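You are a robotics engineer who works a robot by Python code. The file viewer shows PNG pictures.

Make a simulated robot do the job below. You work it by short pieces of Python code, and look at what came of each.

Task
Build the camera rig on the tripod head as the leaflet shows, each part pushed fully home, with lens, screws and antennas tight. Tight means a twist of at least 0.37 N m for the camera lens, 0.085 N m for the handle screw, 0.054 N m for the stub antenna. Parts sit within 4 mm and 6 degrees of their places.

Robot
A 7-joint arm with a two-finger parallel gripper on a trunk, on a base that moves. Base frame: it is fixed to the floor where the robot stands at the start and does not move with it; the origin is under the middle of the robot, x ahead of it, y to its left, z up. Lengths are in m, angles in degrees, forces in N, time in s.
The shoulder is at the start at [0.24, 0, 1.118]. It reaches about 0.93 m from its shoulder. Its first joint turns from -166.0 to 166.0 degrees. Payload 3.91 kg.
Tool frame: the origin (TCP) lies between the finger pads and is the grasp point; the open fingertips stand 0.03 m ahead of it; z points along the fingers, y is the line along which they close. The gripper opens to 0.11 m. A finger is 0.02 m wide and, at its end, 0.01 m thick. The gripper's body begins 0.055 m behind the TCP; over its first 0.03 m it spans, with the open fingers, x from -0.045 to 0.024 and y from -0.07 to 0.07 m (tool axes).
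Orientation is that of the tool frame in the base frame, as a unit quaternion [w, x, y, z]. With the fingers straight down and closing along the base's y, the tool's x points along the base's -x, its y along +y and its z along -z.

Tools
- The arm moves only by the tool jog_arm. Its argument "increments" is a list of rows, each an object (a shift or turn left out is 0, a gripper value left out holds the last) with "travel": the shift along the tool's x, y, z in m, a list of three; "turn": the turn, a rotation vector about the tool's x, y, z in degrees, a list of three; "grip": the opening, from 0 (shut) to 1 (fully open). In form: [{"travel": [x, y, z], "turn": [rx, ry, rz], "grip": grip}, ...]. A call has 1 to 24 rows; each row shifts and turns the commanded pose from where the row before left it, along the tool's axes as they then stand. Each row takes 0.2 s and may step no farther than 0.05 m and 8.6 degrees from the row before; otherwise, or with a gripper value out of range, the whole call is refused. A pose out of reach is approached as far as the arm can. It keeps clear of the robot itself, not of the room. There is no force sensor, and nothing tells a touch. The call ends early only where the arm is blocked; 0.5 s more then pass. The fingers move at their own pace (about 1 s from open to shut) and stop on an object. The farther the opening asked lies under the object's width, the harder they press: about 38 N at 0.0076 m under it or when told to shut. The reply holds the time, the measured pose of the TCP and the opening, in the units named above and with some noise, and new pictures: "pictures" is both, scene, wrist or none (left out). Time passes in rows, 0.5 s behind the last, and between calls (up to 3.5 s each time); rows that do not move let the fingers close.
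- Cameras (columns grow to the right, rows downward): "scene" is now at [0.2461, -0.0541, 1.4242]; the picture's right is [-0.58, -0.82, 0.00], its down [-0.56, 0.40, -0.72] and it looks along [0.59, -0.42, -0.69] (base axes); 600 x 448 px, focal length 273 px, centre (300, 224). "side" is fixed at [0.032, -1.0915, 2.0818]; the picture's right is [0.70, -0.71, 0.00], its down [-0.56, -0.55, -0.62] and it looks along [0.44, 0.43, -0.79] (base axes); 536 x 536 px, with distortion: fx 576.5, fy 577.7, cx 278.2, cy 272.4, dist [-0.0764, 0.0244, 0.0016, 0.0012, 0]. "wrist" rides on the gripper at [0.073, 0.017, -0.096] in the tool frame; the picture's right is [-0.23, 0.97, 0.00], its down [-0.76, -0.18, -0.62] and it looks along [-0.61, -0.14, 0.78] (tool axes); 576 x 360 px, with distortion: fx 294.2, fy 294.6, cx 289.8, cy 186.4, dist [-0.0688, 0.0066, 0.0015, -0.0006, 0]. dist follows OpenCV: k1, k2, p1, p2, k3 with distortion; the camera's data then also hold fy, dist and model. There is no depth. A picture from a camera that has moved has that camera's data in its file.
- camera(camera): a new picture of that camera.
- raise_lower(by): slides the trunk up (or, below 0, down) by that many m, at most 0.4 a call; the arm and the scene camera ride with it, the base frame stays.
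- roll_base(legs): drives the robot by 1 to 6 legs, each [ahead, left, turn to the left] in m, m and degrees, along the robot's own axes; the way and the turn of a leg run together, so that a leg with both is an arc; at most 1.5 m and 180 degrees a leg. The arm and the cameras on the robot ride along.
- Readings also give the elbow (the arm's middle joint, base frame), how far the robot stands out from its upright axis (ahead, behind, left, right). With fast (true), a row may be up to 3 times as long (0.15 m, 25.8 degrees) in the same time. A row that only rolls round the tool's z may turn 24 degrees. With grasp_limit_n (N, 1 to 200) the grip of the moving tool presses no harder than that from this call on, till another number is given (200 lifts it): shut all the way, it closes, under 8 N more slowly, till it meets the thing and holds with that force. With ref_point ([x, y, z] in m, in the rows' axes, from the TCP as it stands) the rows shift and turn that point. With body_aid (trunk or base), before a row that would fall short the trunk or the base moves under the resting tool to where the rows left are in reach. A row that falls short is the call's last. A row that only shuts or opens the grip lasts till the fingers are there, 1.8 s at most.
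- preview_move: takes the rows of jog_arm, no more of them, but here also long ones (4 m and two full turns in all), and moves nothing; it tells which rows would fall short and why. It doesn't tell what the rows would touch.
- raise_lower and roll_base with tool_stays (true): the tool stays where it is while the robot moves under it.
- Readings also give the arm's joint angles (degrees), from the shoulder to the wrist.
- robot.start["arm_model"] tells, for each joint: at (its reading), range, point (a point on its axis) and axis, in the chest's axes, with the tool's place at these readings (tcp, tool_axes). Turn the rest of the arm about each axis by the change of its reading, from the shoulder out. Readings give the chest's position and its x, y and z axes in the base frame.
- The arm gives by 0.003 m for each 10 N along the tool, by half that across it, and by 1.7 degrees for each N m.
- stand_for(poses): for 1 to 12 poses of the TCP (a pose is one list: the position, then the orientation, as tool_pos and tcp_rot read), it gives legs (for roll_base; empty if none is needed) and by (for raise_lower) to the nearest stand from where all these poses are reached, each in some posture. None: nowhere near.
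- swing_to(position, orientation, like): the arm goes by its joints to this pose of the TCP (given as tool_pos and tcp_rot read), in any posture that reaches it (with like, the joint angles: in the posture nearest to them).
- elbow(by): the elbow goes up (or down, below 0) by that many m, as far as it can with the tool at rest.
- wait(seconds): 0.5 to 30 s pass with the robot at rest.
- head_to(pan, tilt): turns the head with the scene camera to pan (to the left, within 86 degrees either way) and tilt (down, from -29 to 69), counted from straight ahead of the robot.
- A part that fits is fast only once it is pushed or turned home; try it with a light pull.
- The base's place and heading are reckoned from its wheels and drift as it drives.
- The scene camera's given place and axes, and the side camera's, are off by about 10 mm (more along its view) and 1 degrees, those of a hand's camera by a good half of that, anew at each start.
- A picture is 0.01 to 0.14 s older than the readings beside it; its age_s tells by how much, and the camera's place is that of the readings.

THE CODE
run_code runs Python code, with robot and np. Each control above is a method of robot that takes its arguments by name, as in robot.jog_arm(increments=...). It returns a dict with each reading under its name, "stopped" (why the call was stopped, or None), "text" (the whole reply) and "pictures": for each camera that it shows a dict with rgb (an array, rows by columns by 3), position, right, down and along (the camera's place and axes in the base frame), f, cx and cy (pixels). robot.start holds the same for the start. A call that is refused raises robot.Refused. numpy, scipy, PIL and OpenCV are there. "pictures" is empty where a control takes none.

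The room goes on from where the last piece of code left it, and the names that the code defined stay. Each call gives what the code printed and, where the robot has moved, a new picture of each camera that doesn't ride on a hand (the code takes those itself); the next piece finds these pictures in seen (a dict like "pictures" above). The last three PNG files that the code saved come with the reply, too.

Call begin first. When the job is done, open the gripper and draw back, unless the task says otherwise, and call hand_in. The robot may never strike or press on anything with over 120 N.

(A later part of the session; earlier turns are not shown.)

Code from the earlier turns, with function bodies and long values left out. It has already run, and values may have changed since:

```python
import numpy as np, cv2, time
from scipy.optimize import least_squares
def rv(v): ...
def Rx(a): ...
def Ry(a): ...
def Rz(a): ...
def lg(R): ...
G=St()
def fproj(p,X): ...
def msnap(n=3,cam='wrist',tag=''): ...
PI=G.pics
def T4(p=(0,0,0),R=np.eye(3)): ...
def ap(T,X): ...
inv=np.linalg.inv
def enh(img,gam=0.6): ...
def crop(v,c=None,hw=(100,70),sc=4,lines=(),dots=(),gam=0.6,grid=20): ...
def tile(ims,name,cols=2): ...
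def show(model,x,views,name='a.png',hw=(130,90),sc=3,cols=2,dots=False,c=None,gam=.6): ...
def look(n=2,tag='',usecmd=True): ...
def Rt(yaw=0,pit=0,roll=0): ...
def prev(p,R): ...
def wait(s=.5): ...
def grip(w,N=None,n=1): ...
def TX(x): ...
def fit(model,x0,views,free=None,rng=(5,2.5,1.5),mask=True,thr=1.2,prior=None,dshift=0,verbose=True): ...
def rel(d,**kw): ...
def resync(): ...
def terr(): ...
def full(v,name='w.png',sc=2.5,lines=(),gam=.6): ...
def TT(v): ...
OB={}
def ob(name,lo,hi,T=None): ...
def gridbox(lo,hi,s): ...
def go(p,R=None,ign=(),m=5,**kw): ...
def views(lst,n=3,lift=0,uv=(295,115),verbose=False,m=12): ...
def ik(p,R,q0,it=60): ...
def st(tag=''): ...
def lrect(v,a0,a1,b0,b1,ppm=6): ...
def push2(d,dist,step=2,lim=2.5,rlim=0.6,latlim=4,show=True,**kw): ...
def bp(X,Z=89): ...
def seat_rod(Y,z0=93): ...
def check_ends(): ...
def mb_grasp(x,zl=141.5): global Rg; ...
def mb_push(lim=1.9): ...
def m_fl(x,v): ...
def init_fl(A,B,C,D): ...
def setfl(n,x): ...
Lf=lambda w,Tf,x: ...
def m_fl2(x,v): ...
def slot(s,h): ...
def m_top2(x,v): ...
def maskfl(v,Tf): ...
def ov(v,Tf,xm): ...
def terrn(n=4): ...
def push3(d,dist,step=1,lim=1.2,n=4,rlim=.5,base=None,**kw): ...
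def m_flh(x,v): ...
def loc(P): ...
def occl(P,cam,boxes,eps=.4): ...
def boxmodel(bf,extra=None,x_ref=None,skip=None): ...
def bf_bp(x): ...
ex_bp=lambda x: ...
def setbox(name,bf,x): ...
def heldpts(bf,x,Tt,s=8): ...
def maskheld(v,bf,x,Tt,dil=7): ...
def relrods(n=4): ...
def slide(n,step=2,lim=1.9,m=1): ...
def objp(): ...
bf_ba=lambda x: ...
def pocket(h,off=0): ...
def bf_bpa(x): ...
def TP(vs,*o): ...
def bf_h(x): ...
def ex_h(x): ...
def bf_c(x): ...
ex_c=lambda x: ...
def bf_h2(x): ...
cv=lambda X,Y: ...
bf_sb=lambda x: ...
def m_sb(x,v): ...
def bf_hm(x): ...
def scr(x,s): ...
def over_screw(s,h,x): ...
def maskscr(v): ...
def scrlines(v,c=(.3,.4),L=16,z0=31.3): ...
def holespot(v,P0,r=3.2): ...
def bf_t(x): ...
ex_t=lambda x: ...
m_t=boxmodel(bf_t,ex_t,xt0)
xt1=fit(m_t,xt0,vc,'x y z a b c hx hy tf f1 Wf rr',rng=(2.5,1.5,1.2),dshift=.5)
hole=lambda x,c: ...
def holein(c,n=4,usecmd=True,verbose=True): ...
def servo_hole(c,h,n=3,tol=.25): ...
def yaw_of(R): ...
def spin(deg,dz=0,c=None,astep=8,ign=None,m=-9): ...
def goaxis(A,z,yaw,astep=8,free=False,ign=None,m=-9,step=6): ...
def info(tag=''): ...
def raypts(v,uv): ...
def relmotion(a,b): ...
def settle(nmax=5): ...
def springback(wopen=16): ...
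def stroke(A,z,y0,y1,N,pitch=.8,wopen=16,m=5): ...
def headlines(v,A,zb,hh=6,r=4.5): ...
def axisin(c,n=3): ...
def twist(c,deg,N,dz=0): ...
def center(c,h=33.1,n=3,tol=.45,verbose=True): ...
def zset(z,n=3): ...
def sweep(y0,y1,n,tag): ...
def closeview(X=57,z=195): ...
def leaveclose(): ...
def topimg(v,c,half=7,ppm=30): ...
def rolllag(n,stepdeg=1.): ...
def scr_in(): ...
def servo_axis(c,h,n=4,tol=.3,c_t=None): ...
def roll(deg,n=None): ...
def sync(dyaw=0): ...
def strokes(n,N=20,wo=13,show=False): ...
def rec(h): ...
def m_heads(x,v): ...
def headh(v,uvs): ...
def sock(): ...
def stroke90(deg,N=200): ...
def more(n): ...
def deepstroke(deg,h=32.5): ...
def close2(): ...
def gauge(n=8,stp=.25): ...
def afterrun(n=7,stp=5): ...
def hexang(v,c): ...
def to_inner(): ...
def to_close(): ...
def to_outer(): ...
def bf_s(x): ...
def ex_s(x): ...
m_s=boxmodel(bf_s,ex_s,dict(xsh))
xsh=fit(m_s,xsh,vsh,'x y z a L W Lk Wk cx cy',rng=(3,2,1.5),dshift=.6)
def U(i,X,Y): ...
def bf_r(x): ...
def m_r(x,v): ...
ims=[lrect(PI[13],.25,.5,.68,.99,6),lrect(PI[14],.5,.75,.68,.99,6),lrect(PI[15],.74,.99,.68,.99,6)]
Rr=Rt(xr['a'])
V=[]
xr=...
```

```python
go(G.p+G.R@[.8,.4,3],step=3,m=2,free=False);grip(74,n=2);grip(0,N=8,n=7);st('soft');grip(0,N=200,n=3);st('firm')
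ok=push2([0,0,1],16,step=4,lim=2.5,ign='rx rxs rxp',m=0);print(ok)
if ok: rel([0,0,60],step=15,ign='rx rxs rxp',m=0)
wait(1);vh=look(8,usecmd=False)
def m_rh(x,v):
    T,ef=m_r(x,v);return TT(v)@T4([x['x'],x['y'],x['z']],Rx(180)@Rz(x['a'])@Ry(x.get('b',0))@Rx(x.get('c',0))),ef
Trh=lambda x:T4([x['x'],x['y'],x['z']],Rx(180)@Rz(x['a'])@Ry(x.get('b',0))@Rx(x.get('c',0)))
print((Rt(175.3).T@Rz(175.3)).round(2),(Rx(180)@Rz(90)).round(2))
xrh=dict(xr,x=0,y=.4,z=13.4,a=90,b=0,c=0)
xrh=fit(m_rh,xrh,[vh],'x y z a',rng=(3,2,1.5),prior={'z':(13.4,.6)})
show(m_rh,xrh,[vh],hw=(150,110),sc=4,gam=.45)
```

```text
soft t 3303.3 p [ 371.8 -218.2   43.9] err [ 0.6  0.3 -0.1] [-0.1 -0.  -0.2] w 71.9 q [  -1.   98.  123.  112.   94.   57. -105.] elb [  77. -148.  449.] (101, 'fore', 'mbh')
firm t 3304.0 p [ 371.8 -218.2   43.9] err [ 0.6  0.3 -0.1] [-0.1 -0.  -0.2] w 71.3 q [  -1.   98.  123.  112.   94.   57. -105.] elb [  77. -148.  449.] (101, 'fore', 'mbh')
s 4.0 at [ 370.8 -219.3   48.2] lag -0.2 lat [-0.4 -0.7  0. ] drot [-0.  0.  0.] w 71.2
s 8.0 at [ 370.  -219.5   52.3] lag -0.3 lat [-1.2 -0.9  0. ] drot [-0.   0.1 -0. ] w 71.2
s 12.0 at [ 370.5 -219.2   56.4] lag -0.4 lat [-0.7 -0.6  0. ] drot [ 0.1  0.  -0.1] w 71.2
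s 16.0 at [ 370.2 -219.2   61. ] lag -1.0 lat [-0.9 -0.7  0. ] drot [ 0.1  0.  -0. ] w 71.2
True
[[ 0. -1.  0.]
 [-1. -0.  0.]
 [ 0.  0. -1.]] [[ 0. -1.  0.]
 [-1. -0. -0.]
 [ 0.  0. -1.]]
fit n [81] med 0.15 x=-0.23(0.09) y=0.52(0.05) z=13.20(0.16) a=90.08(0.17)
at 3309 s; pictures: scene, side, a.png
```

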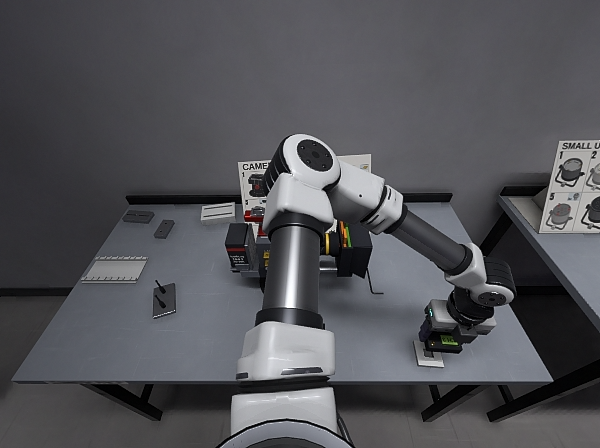

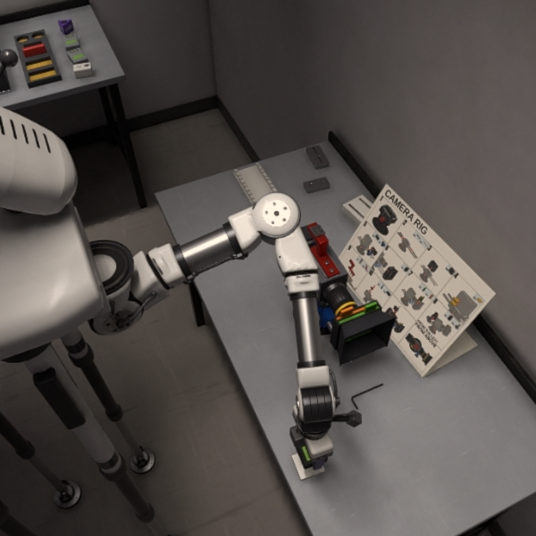

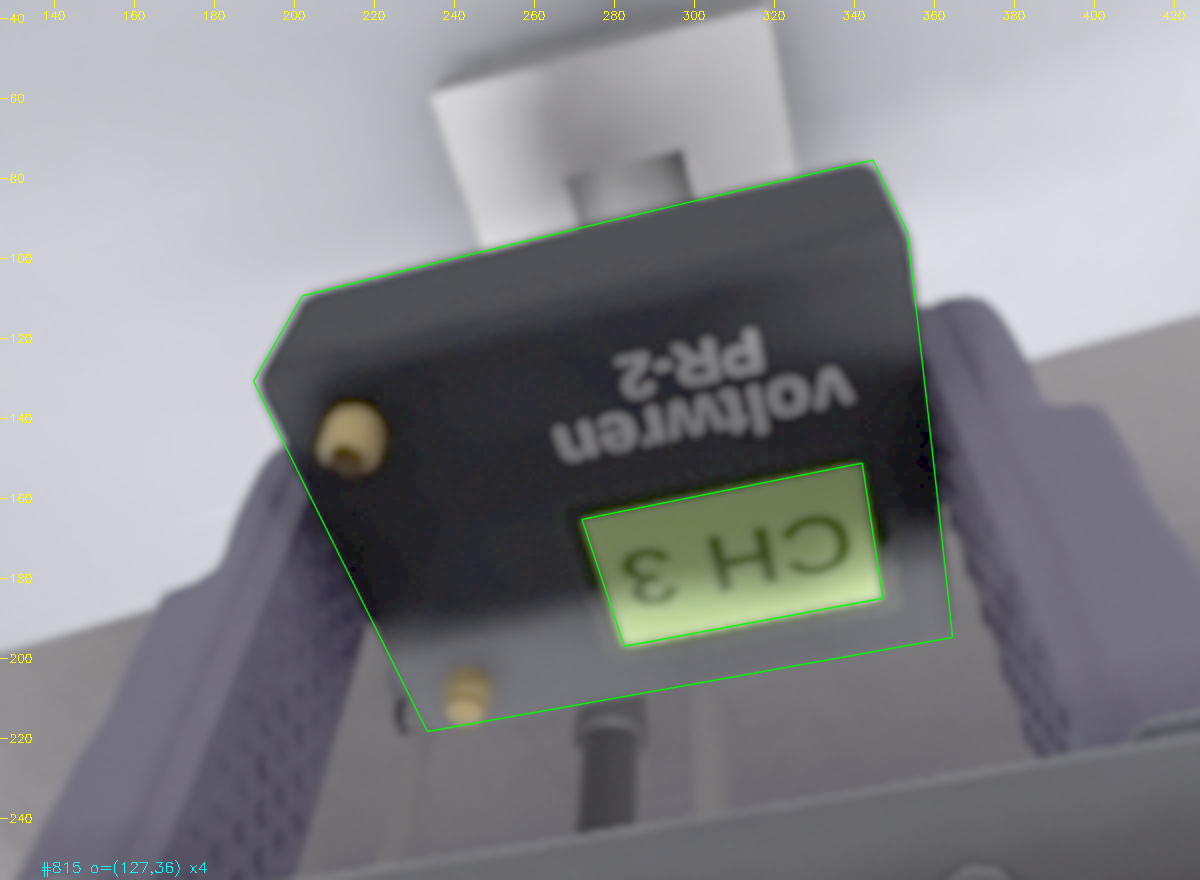

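```python
for k in ('rx','rxp'): OB.pop(k)
Trt=Trh(xrh);G.held=ap(Trt,np.vstack([gridbox([-36,-27.5,-22],[36,27.5,0],8),gridbox([-10,-9,-28],[10,9,-22],6)]))
def maskr(v): maskheld(v,lambda x:[([-37,-28,-23],[37,28,7],(),1)],None,Trt)
VS=[]
for p,R in (([371,-255,85],Rt(175.3)),([371,-235,110],Rt(175.3,20))):
    go(p,R);wait(1);v=look(6,usecmd=False);maskr(v);VS.append(v)
def bf_rs(x): return [([-x['L']/2,-x['W']/2,-x['H']],[x['L']/2,x['W']/2,0],(),10)]
xrs=dict(x=371,y=-219,z=8.5,a=175.3,L=68,W=58,H=13,Lk=22,Wk=20,cx=0,cy=0)
m_rs=boxmodel(bf_rs,ex_s,dict(xrs))
xrs=fit(m_rs,xrs,VS,'x y a L W Lk Wk cx cy',rng=(5,3,2,1.5))
show(m_rs,xrs,VS,hw=(100,80),sc=4.5)
```

```text
fit n [64, 56] med 0.15 x=375.23(0.25) y=-219.78(0.16) a=175.68(0.40) L=58.37(0.48) W=59.18(0.28) Lk=21.95(0.11) Wk=19.92(0.12) cx=4.70(0.26) cy=-0.26(0.15)
at 3313 s; pictures: scene, side, a.png
```

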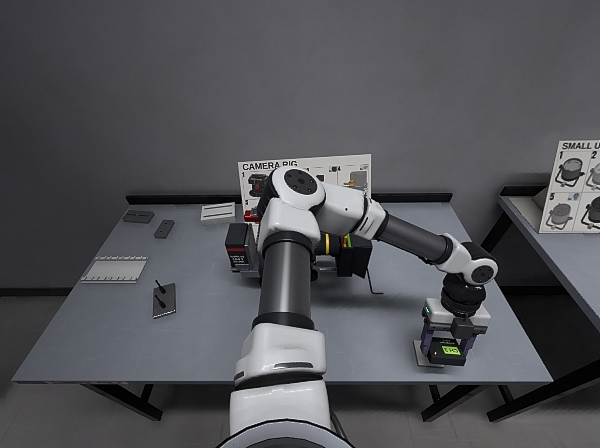

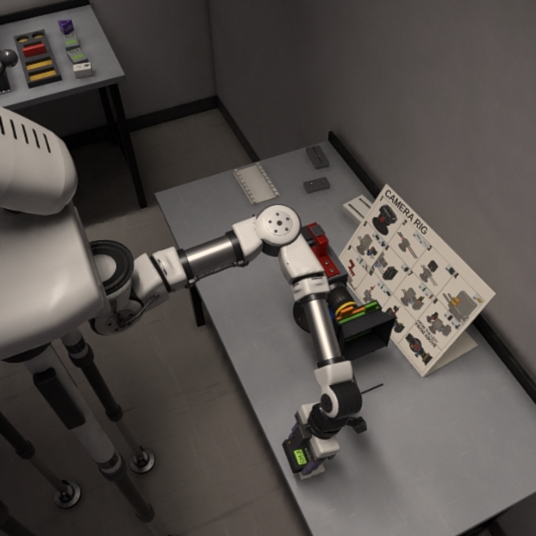

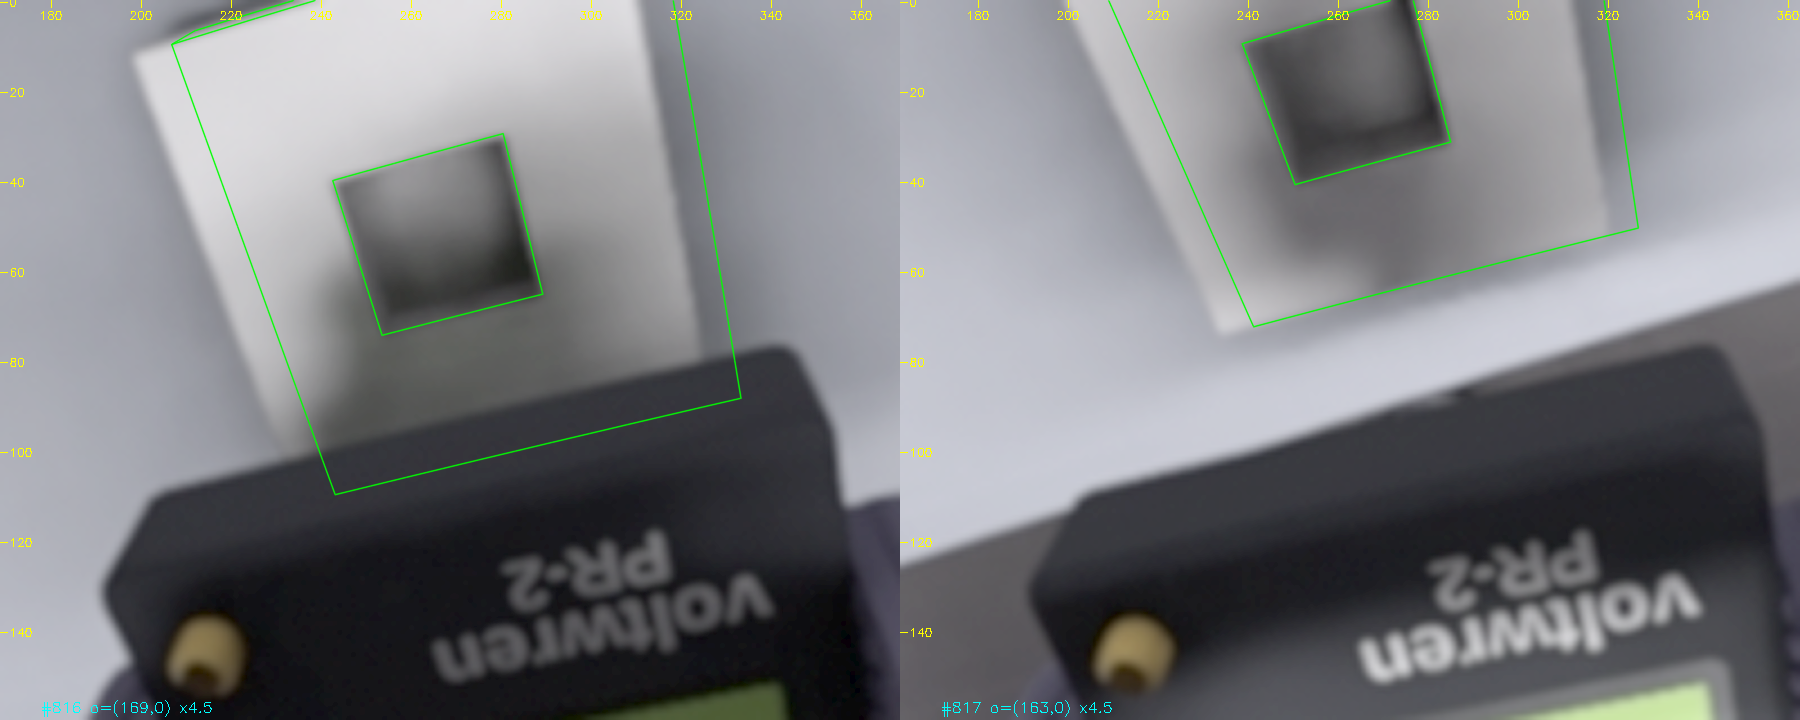

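```python
go([370,-219,200],Rt(175));go([350,-200,300],Rt(110));go([280,-150,420],Rt(50));go([100,-60,420],Rt(15))
print(prev([-45,30,380],Rt(0))[:200])
go([-45,45,372],Rt(0));wait(1);st()
v=look(6,usecmd=False);xrh=fit(m_rh,xrh,[v],'x y z a',rng=(2,1.5),prior={'z':(13.2,.4)});maskr(v)
xs_=fit(m_s,xsh,[v],'x y z a',rng=(4,3,2,1.5),prior={'z':(288,.5)})
T_,ef=m_s(xs_,v);L=[fproj(v,ap(T_,e['line'])) for e in ef(v['position'])]
full(v,'a.png',3,L)
```

```text
every row is in reach
 t 3323.6 p [-44.3  44.3 372.4] err [ 0.6 -0.7  0.3] [0.3 0.3 0. ] w 71.2 q [-53. 102.  79.  84.  79. 102. 147.] elb [-207. -269.  499.] (211, 'fore', 'ha_3')
fit n [81] med 0.19 x=-0.15(0.09) y=0.47(0.05) z=13.38(0.16) a=89.79(0.15)
fit n [99] med 0.28 x=-46.20(0.06) y=0.22(0.13) z=287.35(0.61) a=0.84(0.36)
at 3324 s; pictures: scene, side, a.png
```

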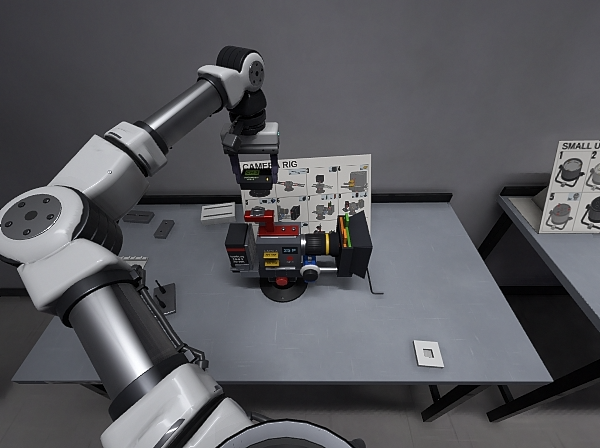

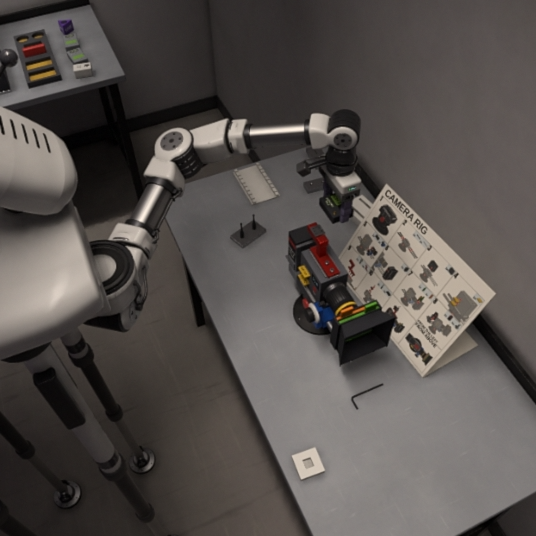

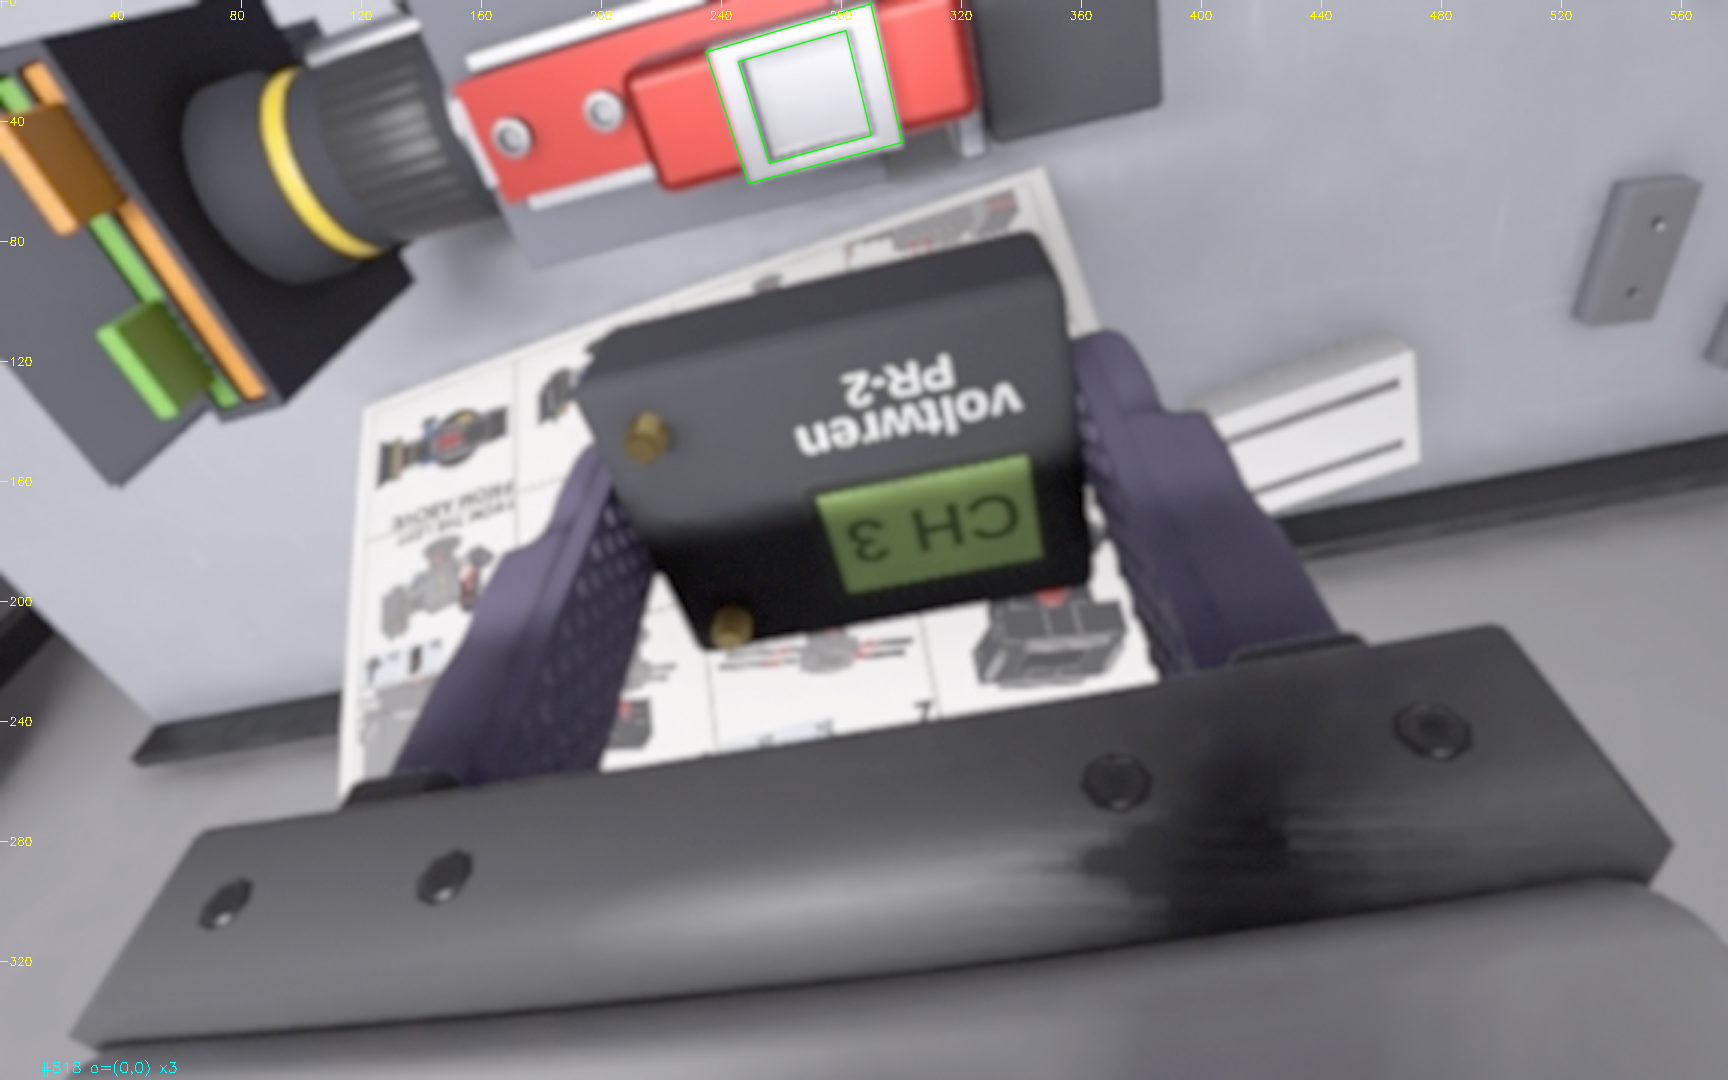

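```python
def occ_handle(v):
    m=v['mask'].copy()
    for k in ('ha_1','ha_2','ha_3'):
        Ti,lo,hi=OB[k];P=ap(inv(Ti),gridbox(lo,hi,8));mm=np.zeros_like(m);cv2.fillConvexPoly(mm,cv2.convexHull(fproj(v,P).astype(np.int32)),255);m[cv2.dilate(mm,np.ones((5,5),np.uint8))>0]=0
    v['mask']=m
def both(v):
    maskr(v);a=fit(m_s,xs_,[v],'x y z a',rng=(3,2,1.5),prior={'z':(287.8,.3)});occ_handle(v);b=fit(m_t,xt1,[v],'x y z a',rng=(3,2,1.5),prior={'z':(xt1['z'],.3)});return a,b
OFF=[];VV=[]
for p in ([-46,40,338],[-46,37,336],[-45.5,35,340]):
    go(p,Rt(0),step=10,m=3);wait(1);v=look(6,usecmd=False);a,b=both(v);OFF.append([a[k]-b[k] for k in 'xyza']);VV.append((v,a,b))
print(np.round(OFF,2))
v,a,b=VV[-1];L=[]
for m_,x_ in ((m_s,a),(m_t,b)):
    T_,ef=m_(x_,v);L+=[fproj(v,ap(T_,e['line'])) for e in ef(v['position'])]
tile([crop(v,(250,70),(150,70),6,L)],'a.png')
```

```text
fit n [110] med 0.45 x=-45.51(0.06) y=0.52(0.15) z=286.36(0.53) a=-0.08(0.26)
fit n [135] med 0.26 x=-0.29(0.18) y=0.68(0.07) z=215.42(0.34) a=-0.12(0.07)
fit n [92] med 0.49 x=-46.25(0.07) y=1.09(0.14) z=286.96(0.57) a=0.46(0.31)
fit n [141] med 0.26 x=-1.28(0.11) y=1.40(0.06) z=215.76(0.22) a=-0.07(0.08)
fit n [90] med 0.37 x=-45.30(0.08) y=0.01(0.15) z=287.12(0.58) a=0.58(0.33)
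fit n [156] med 0.34 x=-0.62(0.16) y=0.28(0.07) z=216.36(0.35) a=-0.18(0.08)
[[-45.22  -0.16  70.94   0.04]
 [-44.97  -0.31  71.2    0.53]
 [-44.68  -0.27  70.76   0.77]]
at 3329 s; pictures: scene, side, a.png
```

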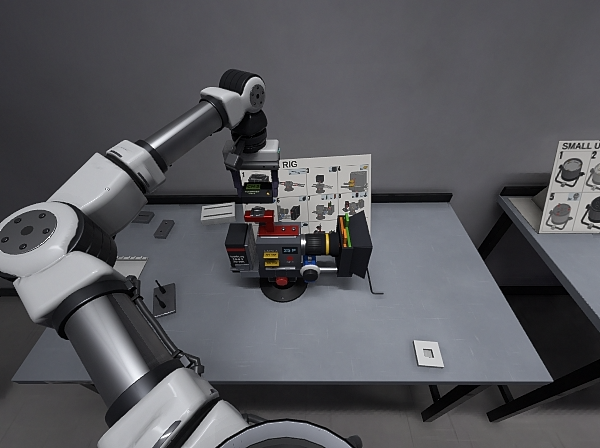

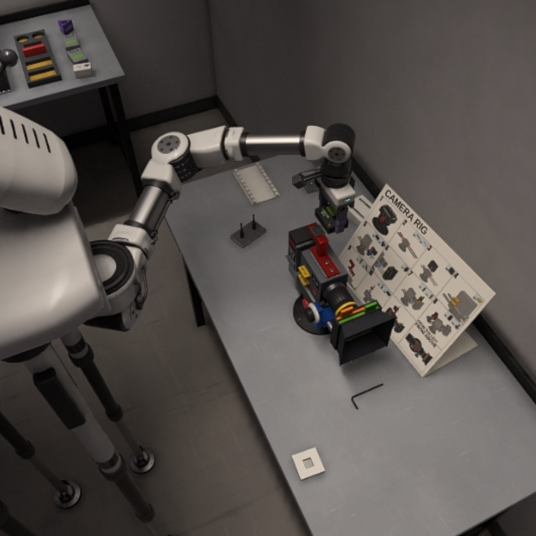

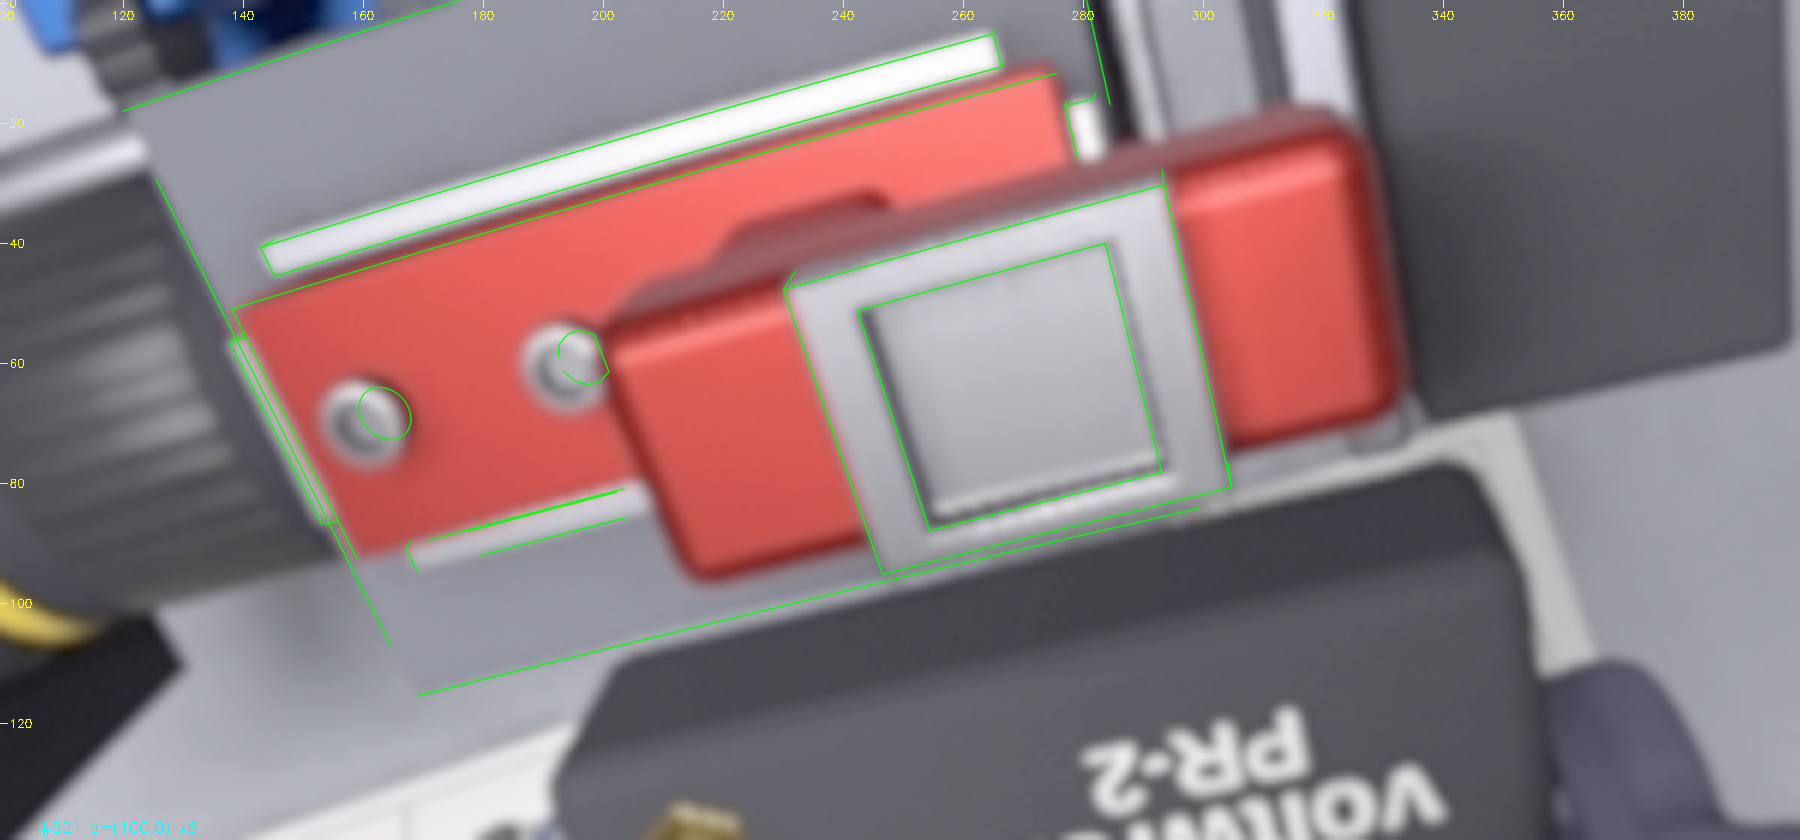

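```python
Trt=Trh(dict(xrh,x=-.2,y=.45,z=13.3,a=90))
def shoein(n=4):
    v=look(n,usecmd=False);maskr(v);occ_handle(v);b=fit(m_t,xt1,[v],'x y z a',rng=(3,2,1.5),prior={'z':(xt1['z'],.3)},verbose=False)
    Tr=TT(v)@Trt;P=ap(TX(b),[-45,-.05,71.2]);d=P-Tr[:3,3];dr=lg(TX(b)[:3,:3]@Tr[:3,:3].T)
    print('shoe - receiver top',d.round(2),'rot',dr.round(2),'tp',v['tp'].round(1));return v,b,d,dr
go([-45.3,15,340],step=10,m=3);go([-45.3,0.3,337],step=6,m=2);wait(1)
for k in range(4):
    v,b,d,dr=shoein()
    if np.linalg.norm(d[:2])<.35 and abs(d[2]+32)<1.2 or k==3: break
    go(G.p+[d[0]*.85,d[1]*.85,d[2]+32],Rz(dr[2] if abs(dr[2])>.3 else 0)@G.R,step=3,m=0,free=False);wait(1)
show(m_t,b,[v],hw=(170,100),sc=4)
sv=msnap(6,'scene');tile([crop(sv,np.array([-45,0,295.]),(50,35),12,gam=.6)],'b.png')
```

```text
shoe - receiver top [  0.27  -0.46 -37.04] rot [0.22 0.4  0.04] tp [-45.6   0.6 338.3]
shoe - receiver top [  0.35  -0.63 -31.68] rot [0.2  0.45 0.01] tp [-45.6   0.7 332.8]
shoe - receiver top [  0.34  -0.64 -31.68] rot [0.2  0.45 0.02] tp [-45.6   0.7 332.8]
shoe - receiver top [ -0.65   0.36 -32.25] rot [ 0.19  0.42 -0.04] tp [-44.3  -0.8 333.8]
at 3336 s; pictures: scene, side, a.png, b.png
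```

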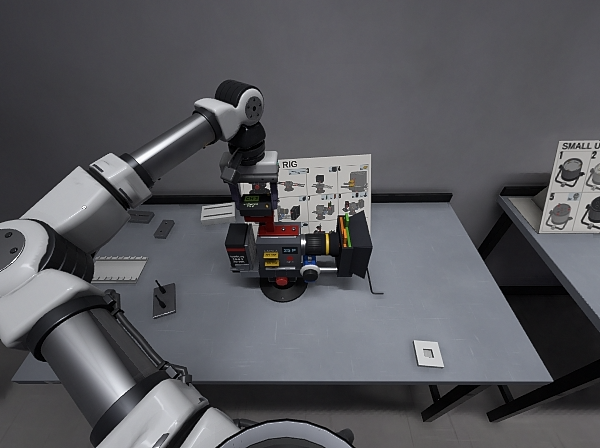

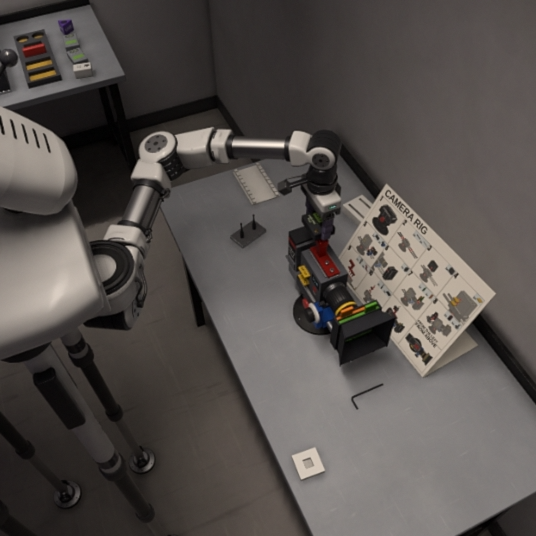

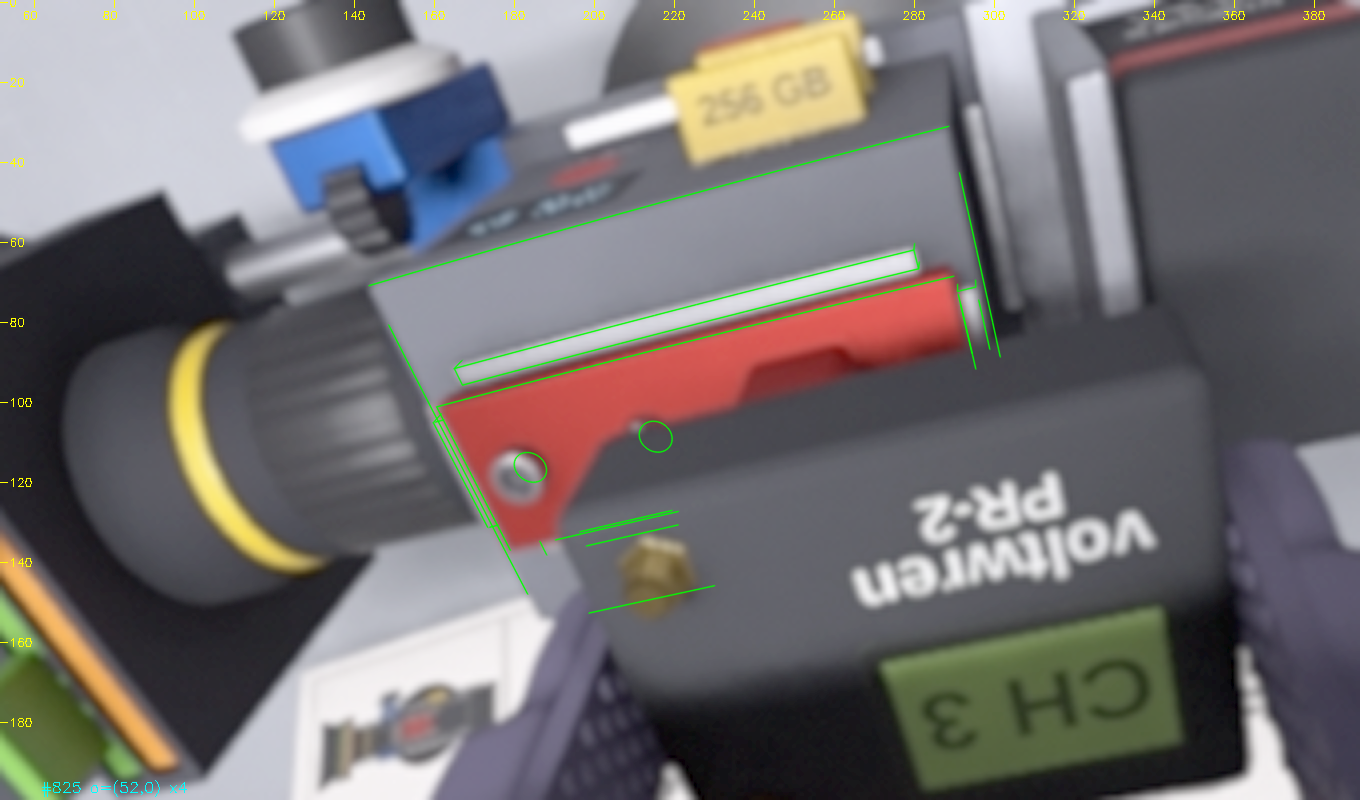

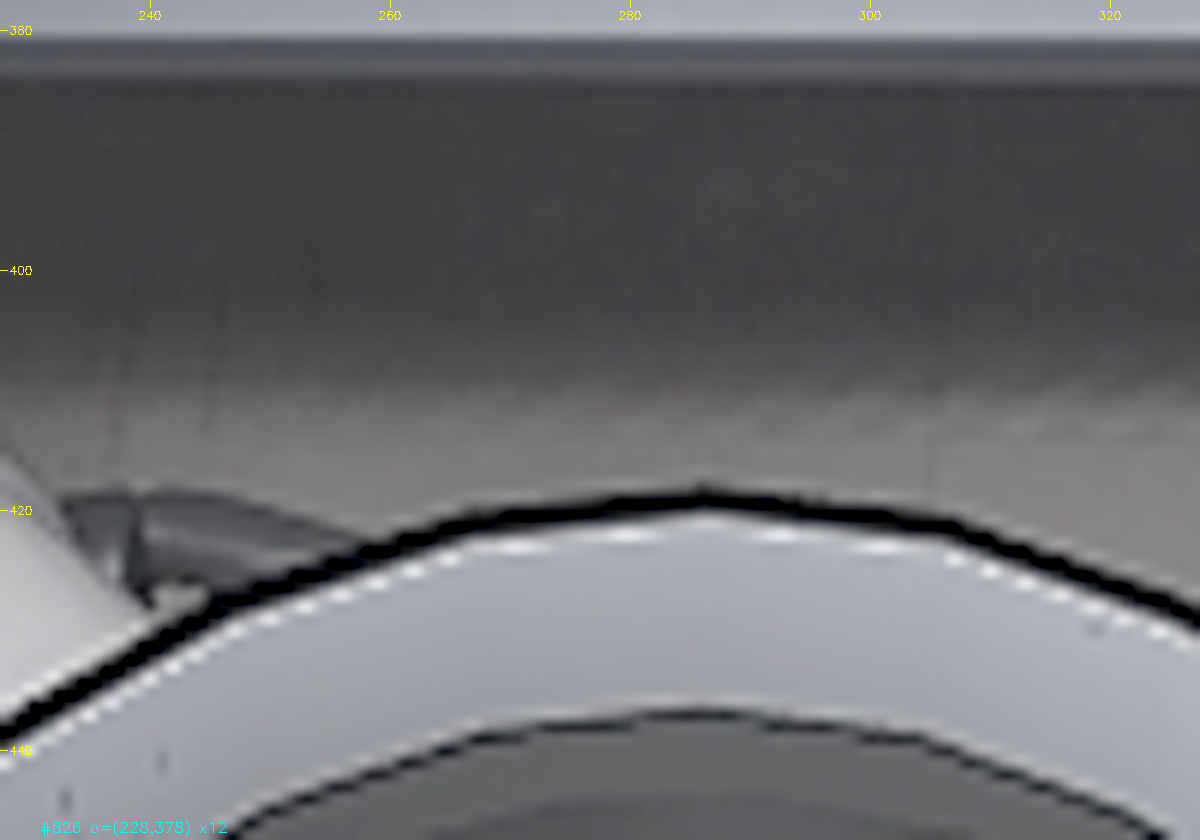

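```python
go(G.p+[-.3,.2,0],m=0,free=False)
ok=push2([0,0,-1],13,step=1.5,lim=1.8,ign='ha_2 ha_3',m=0);print(ok)
v,b,d,dr=shoein()
```

```text
s 1.5 at [-44.3  -0.7 333.4] lag 2.3 lat [0.5 0.2 0. ] drot [-0.  0.  0.] w 71.2
False
shoe - receiver top [ -0.65   0.25 -31.88] rot [ 0.19  0.42 -0.  ] tp [-44.3  -0.7 333.4]
at 3337 s; pictures: scene, side
```

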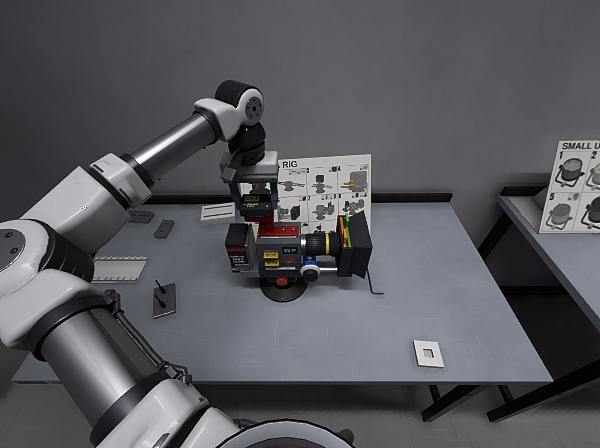

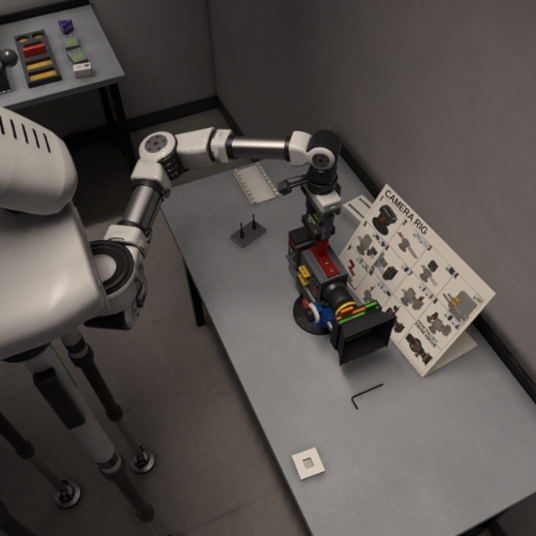

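```python
ok=push2([0,0,-1],1.2,step=1.2,lim=3,ign='ha_2 ha_3',m=0);print(ok)
v,b,d,dr=shoein()
sv=msnap(6,'scene');tile([crop(sv,(258,208),(40,30),14,gam=.6)],'b.png')
```

```text
s 1.2 at [-45.3  -0.6 330.6] lag 0.7 lat [-0.5  0.4  0. ] drot [-0.  0. -0.] w 71.2
True
shoe - receiver top [ -0.43  -0.06 -30.05] rot [ 0.24  0.37 -0.  ] tp [-45.3  -0.6 330.6]
at 3337 s; pictures: scene, side, b.png
```

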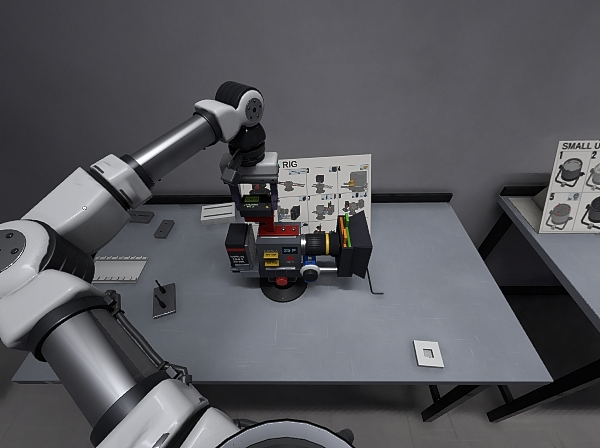

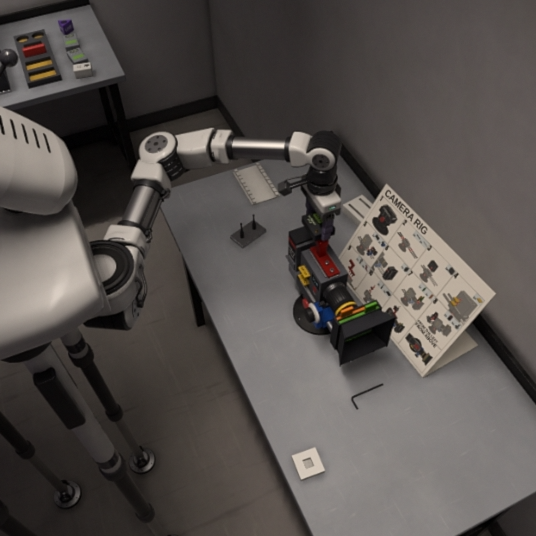

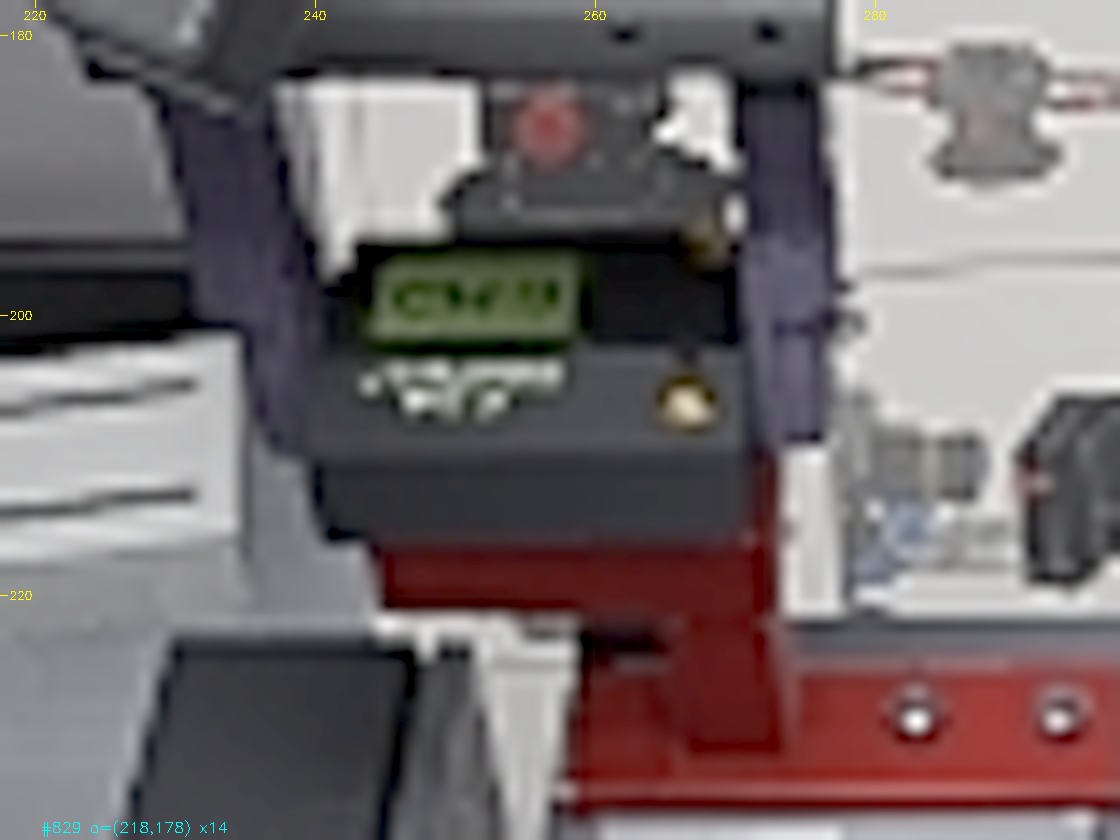

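```python
ok=push2([0,0,-1],12,step=1.5,lim=2.6,ign='ha_2 ha_3',m=0);print(ok)
v,b,d,dr=shoein()
```

```text
s 1.5 at [-45.   -0.7 330.6] lag 2.2 lat [-0.2  0.3  0. ] drot [ 0.2 -0.1  0. ] w 71.2
s 3.0 at [-45.6  -0.8 327.1] lag 0.2 lat [-0.8  0.2  0. ] drot [-0.   0.1  0.1] w 71.2
s 4.5 at [-45.4   0.  326.1] lag 0.7 lat [-0.6  1.   0. ] drot [0. 0. 0.] w 71.2
s 6.0 at [-45.6  -0.3 326.1] lag 2.2 lat [-0.8  0.7  0. ] drot [ 0.4 -0.   0. ] w 71.2
s 7.5 at [-45.6   0.1 326.1] lag 3.7 lat [-0.8  1.1  0. ] drot [0.2 0.1 0. ] w 71.2
False
shoe - receiver top [ -0.06   0.1  -25.63] rot [ 0.06  0.26 -0.07] tp [-45.6   0.1 326.1]
at 3339 s; pictures: scene, side
```

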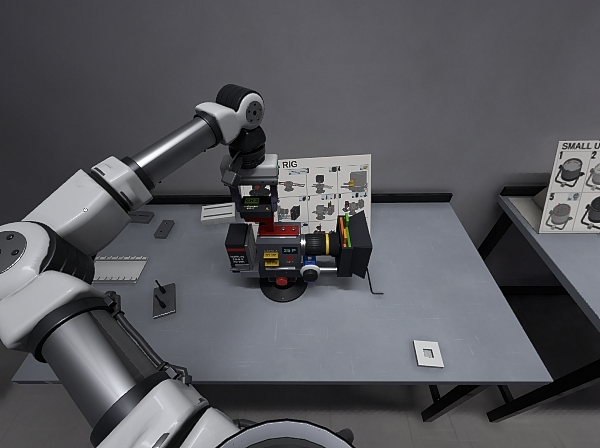

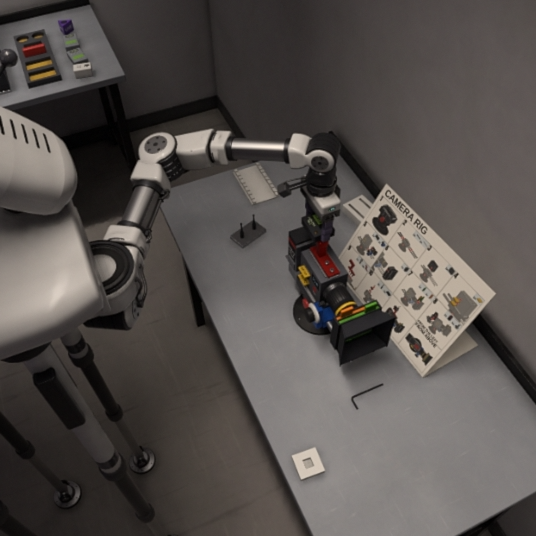

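```python
def relm(a,b):
    ga=cv2.cvtColor(a['rgb'],cv2.COLOR_RGB2GRAY);gb=cv2.cvtColor(b['rgb'],cv2.COLOR_RGB2GRAY)
    m=cv2.erode(a['mask'],np.ones((21,21),np.uint8));m[185:]=0;m[:10]=0;m[:,:10]=0;m[:,-10:]=0
    pts=cv2.goodFeaturesToTrack(ga,150,0.01,9,mask=m,blockSize=7)[:,0]
    q,s,e=cv2.calcOpticalFlowPyrLK(ga,gb,pts,None,winSize=(19,19),maxLevel=2,criteria=(3,50,.001));ok=s.ravel()>0;pts,q=pts[ok],q[ok]
    X=raypts(a,pts);u0=fproj(a,X);tp=a['tp']
    def res(x): return ((fproj(a,(X-tp-x[:3])@rv(x[3:])+tp)-u0)-(q-pts)).ravel()
    return least_squares(res,np.zeros(6),loss='cauchy',f_scale=.08).x
a=v
def mv(d,tag=''):
    go(G.p+d,step=3,free=False,ign='ha_2 ha_3',m=-9);b=look(3,usecmd=False);x=relm(a,b);e,r=terr();print(tag,'cmd',G.p.round(1),'e',e.round(1),'moved',x[:3].round(2),x[3:].round(2))
G.held=None
mv([-.6,.8,0],'centre');mv([0,0,-1.5]);mv([0,0,-1.5])
```

```text
centre cmd [-45.4  -0.2 322.4] e [-0.3  0.4  3.8] moved [-0.16  0.23  0.23] [ 0.01  0.02 -0.02]
 cmd [-45.4  -0.2 320.9] e [-0.7  0.5  6.3] moved [-0.35  0.23  0.39] [ 0.04 -0.01  0.02]
 cmd [-45.4  -0.2 319.4] e [-0.7  0.5  7.7] moved [-0.24  0.37  0.37] [ 0.02  0.03 -0.02]
at 3340 s; pictures: scene, side
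```

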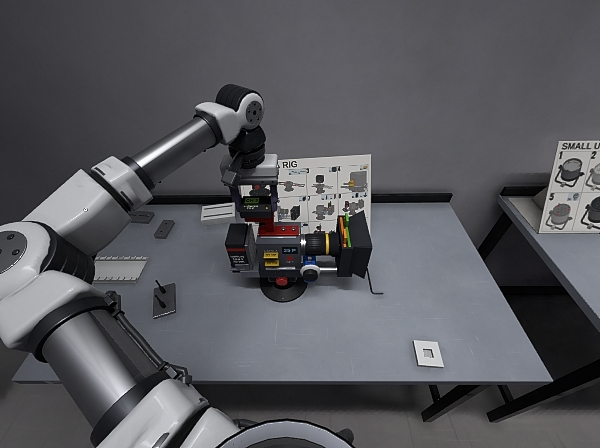

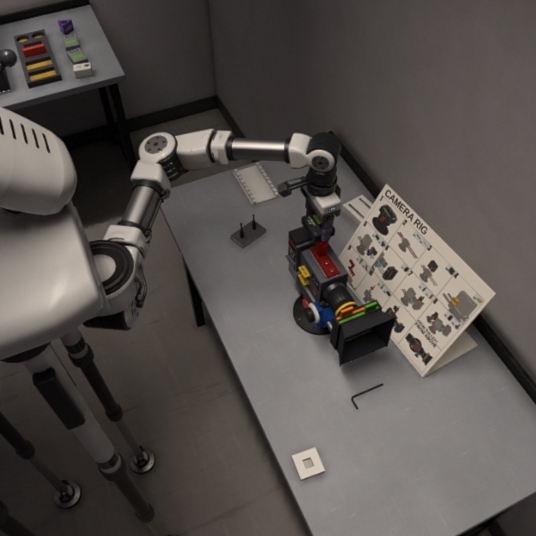

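```python
mv([0,0,4]);mv([0,0,3.5],'neutral');mv([0,0,1.5]);mv([0,0,1.2],'pull');v,b,d,dr=shoein()
```

```text
cmd [-45.4  -0.2 323.4] e [-0.7  0.5  3.8] moved [-0.31  0.37  0.32] [ 0.01  0.01 -0.  ]
neutral cmd [-45.4  -0.2 326.9] e [-0.7  0.5  0.3] moved [-0.35  0.39  0.29] [-0.02 -0.01  0.01]
 cmd [-45.4  -0.2 328.4] e [-0.7  0.5 -1.2] moved [-0.36  0.4   0.29] [-0.03 -0.01  0.01]
pull cmd [-45.4  -0.2 329.6] e [-0.7  0.5 -2.5] moved [-0.3   0.41  0.33] [-0.04  0.01 -0.01]
shoe - receiver top [  0.3   -0.42 -25.94] rot [ 0.13  0.28 -0.05] tp [-46.1   0.3 327.2]
at 3342 s; pictures: scene, side
```

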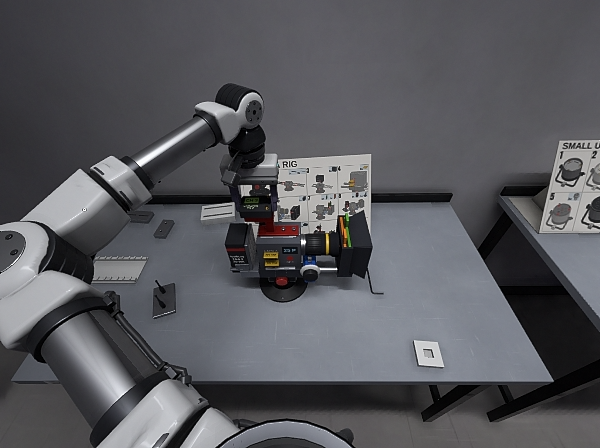

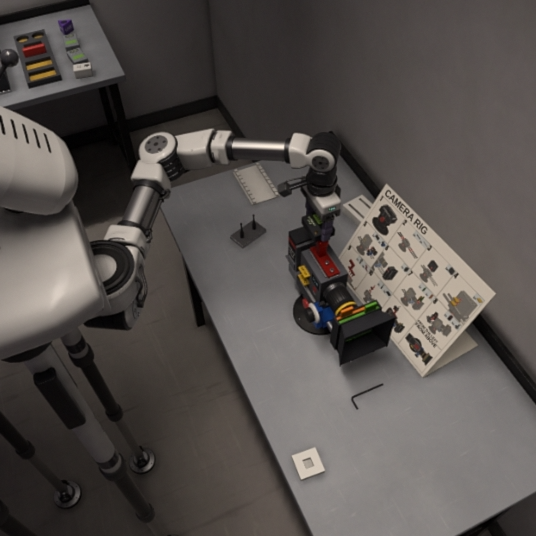

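```python
mv([-.5,.4,-2.6],'neutral');grip(90,n=3);go(G.p+[0,0,55],step=10,free=False,ign='ha_2 ha_3',m=0);wait(1);resync()
xrm=dict(xr,x=-45.3,y=.3,z=313.4,a=0,studs=0)
ob('rx',[-36,-27.5,-26],[36,27.5,0],TX(xrm));ob('rxp',[22,-23,0],[31,23,7],TX(xrm))
RS=np.array([-25,0,313.])
vrm=views([(0,10,165,RS),(10,55,165,RS),(50,30,165,RS),(90,15,165,RS),(90,55,165,RS)],n=8,m=14,verbose=True,uv=(295,95))
xrm=fit(m_r,xrm,vrm,'x y z a b c' if 0 else 'x y z a',rng=(3,2,1.5),dshift=.6)
show(m_r,xrm,vrm,hw=(100,80),sc=3,cols=3,gam=.45)
```

```text
neutral cmd [-45.9   0.2 327. ] e [-0.2  0.1  0.2] moved [-0.35  0.37  0.3 ] [-0.   -0.01  0.02]
d=165 t 3347.8 p [-15.6   5.7 369.3] err [-0.4  0.   0.2] [-0.1 -0.  -0.1] w 90.0 q [-60. 101.  76. 102.  83.  94. 137.] elb [-237. -303.  494.] (186, 'fore', 'rxp')
d=165 t 3350.4 p [-10.  -34.8 356. ] err [-0.5 -0.9 -0.4] [ 0.2 -0.2 -0. ] w 90.0 q [-76.  96.  81. 140. 133.  77. 101.] elb [-288. -389.  457.] (175, 'fore', 'rxp')
d=165 t 3352.9 p [ -7.4   0.2 367. ] err [ 0.5  1.1 -0.5] [-0.1 -0.3  0. ] w 90.0 q [-56. 106.  80. 112. 101. 101.  76.] elb [-214. -286.  518.] (177, 'fore', 'rxp')
d=165 t 3355.4 p [-25.5  10.3 368.7] err [ 0.3  0.4 -0.4] [ 0.   0.2 -0.4] w 90.0 q [-52. 108.  84.  94.  83. 105.  48.] elb [-197. -270.  527.] (178, 'fore', 'rxp')
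d=165 t 3357.7 p [ 10.7   9.4 356.8] err [ 0.1 -0.4  0.1] [ 0.2  0.  -0.1] w 90.0 q [-31. 120. 110.  96.  93. 115.  37.] elb [ -84. -216.  581.] (160, 'fore', 'rxp')
fit n [95, 100, 95, 100, 85] med 0.21 x=-45.67(0.47) y=-0.07(0.31) z=313.98(0.38) a=0.03(0.08)
 shifts [[0.8, 0.2, 0.2], [0.5, 0.2, -0.8], [0.1, -0.0, 1.0], [-0.7, -0.3, -0.0], [-1.0, -0.1, -0.3]]
at 3358 s; pictures: scene, side, a.png
```

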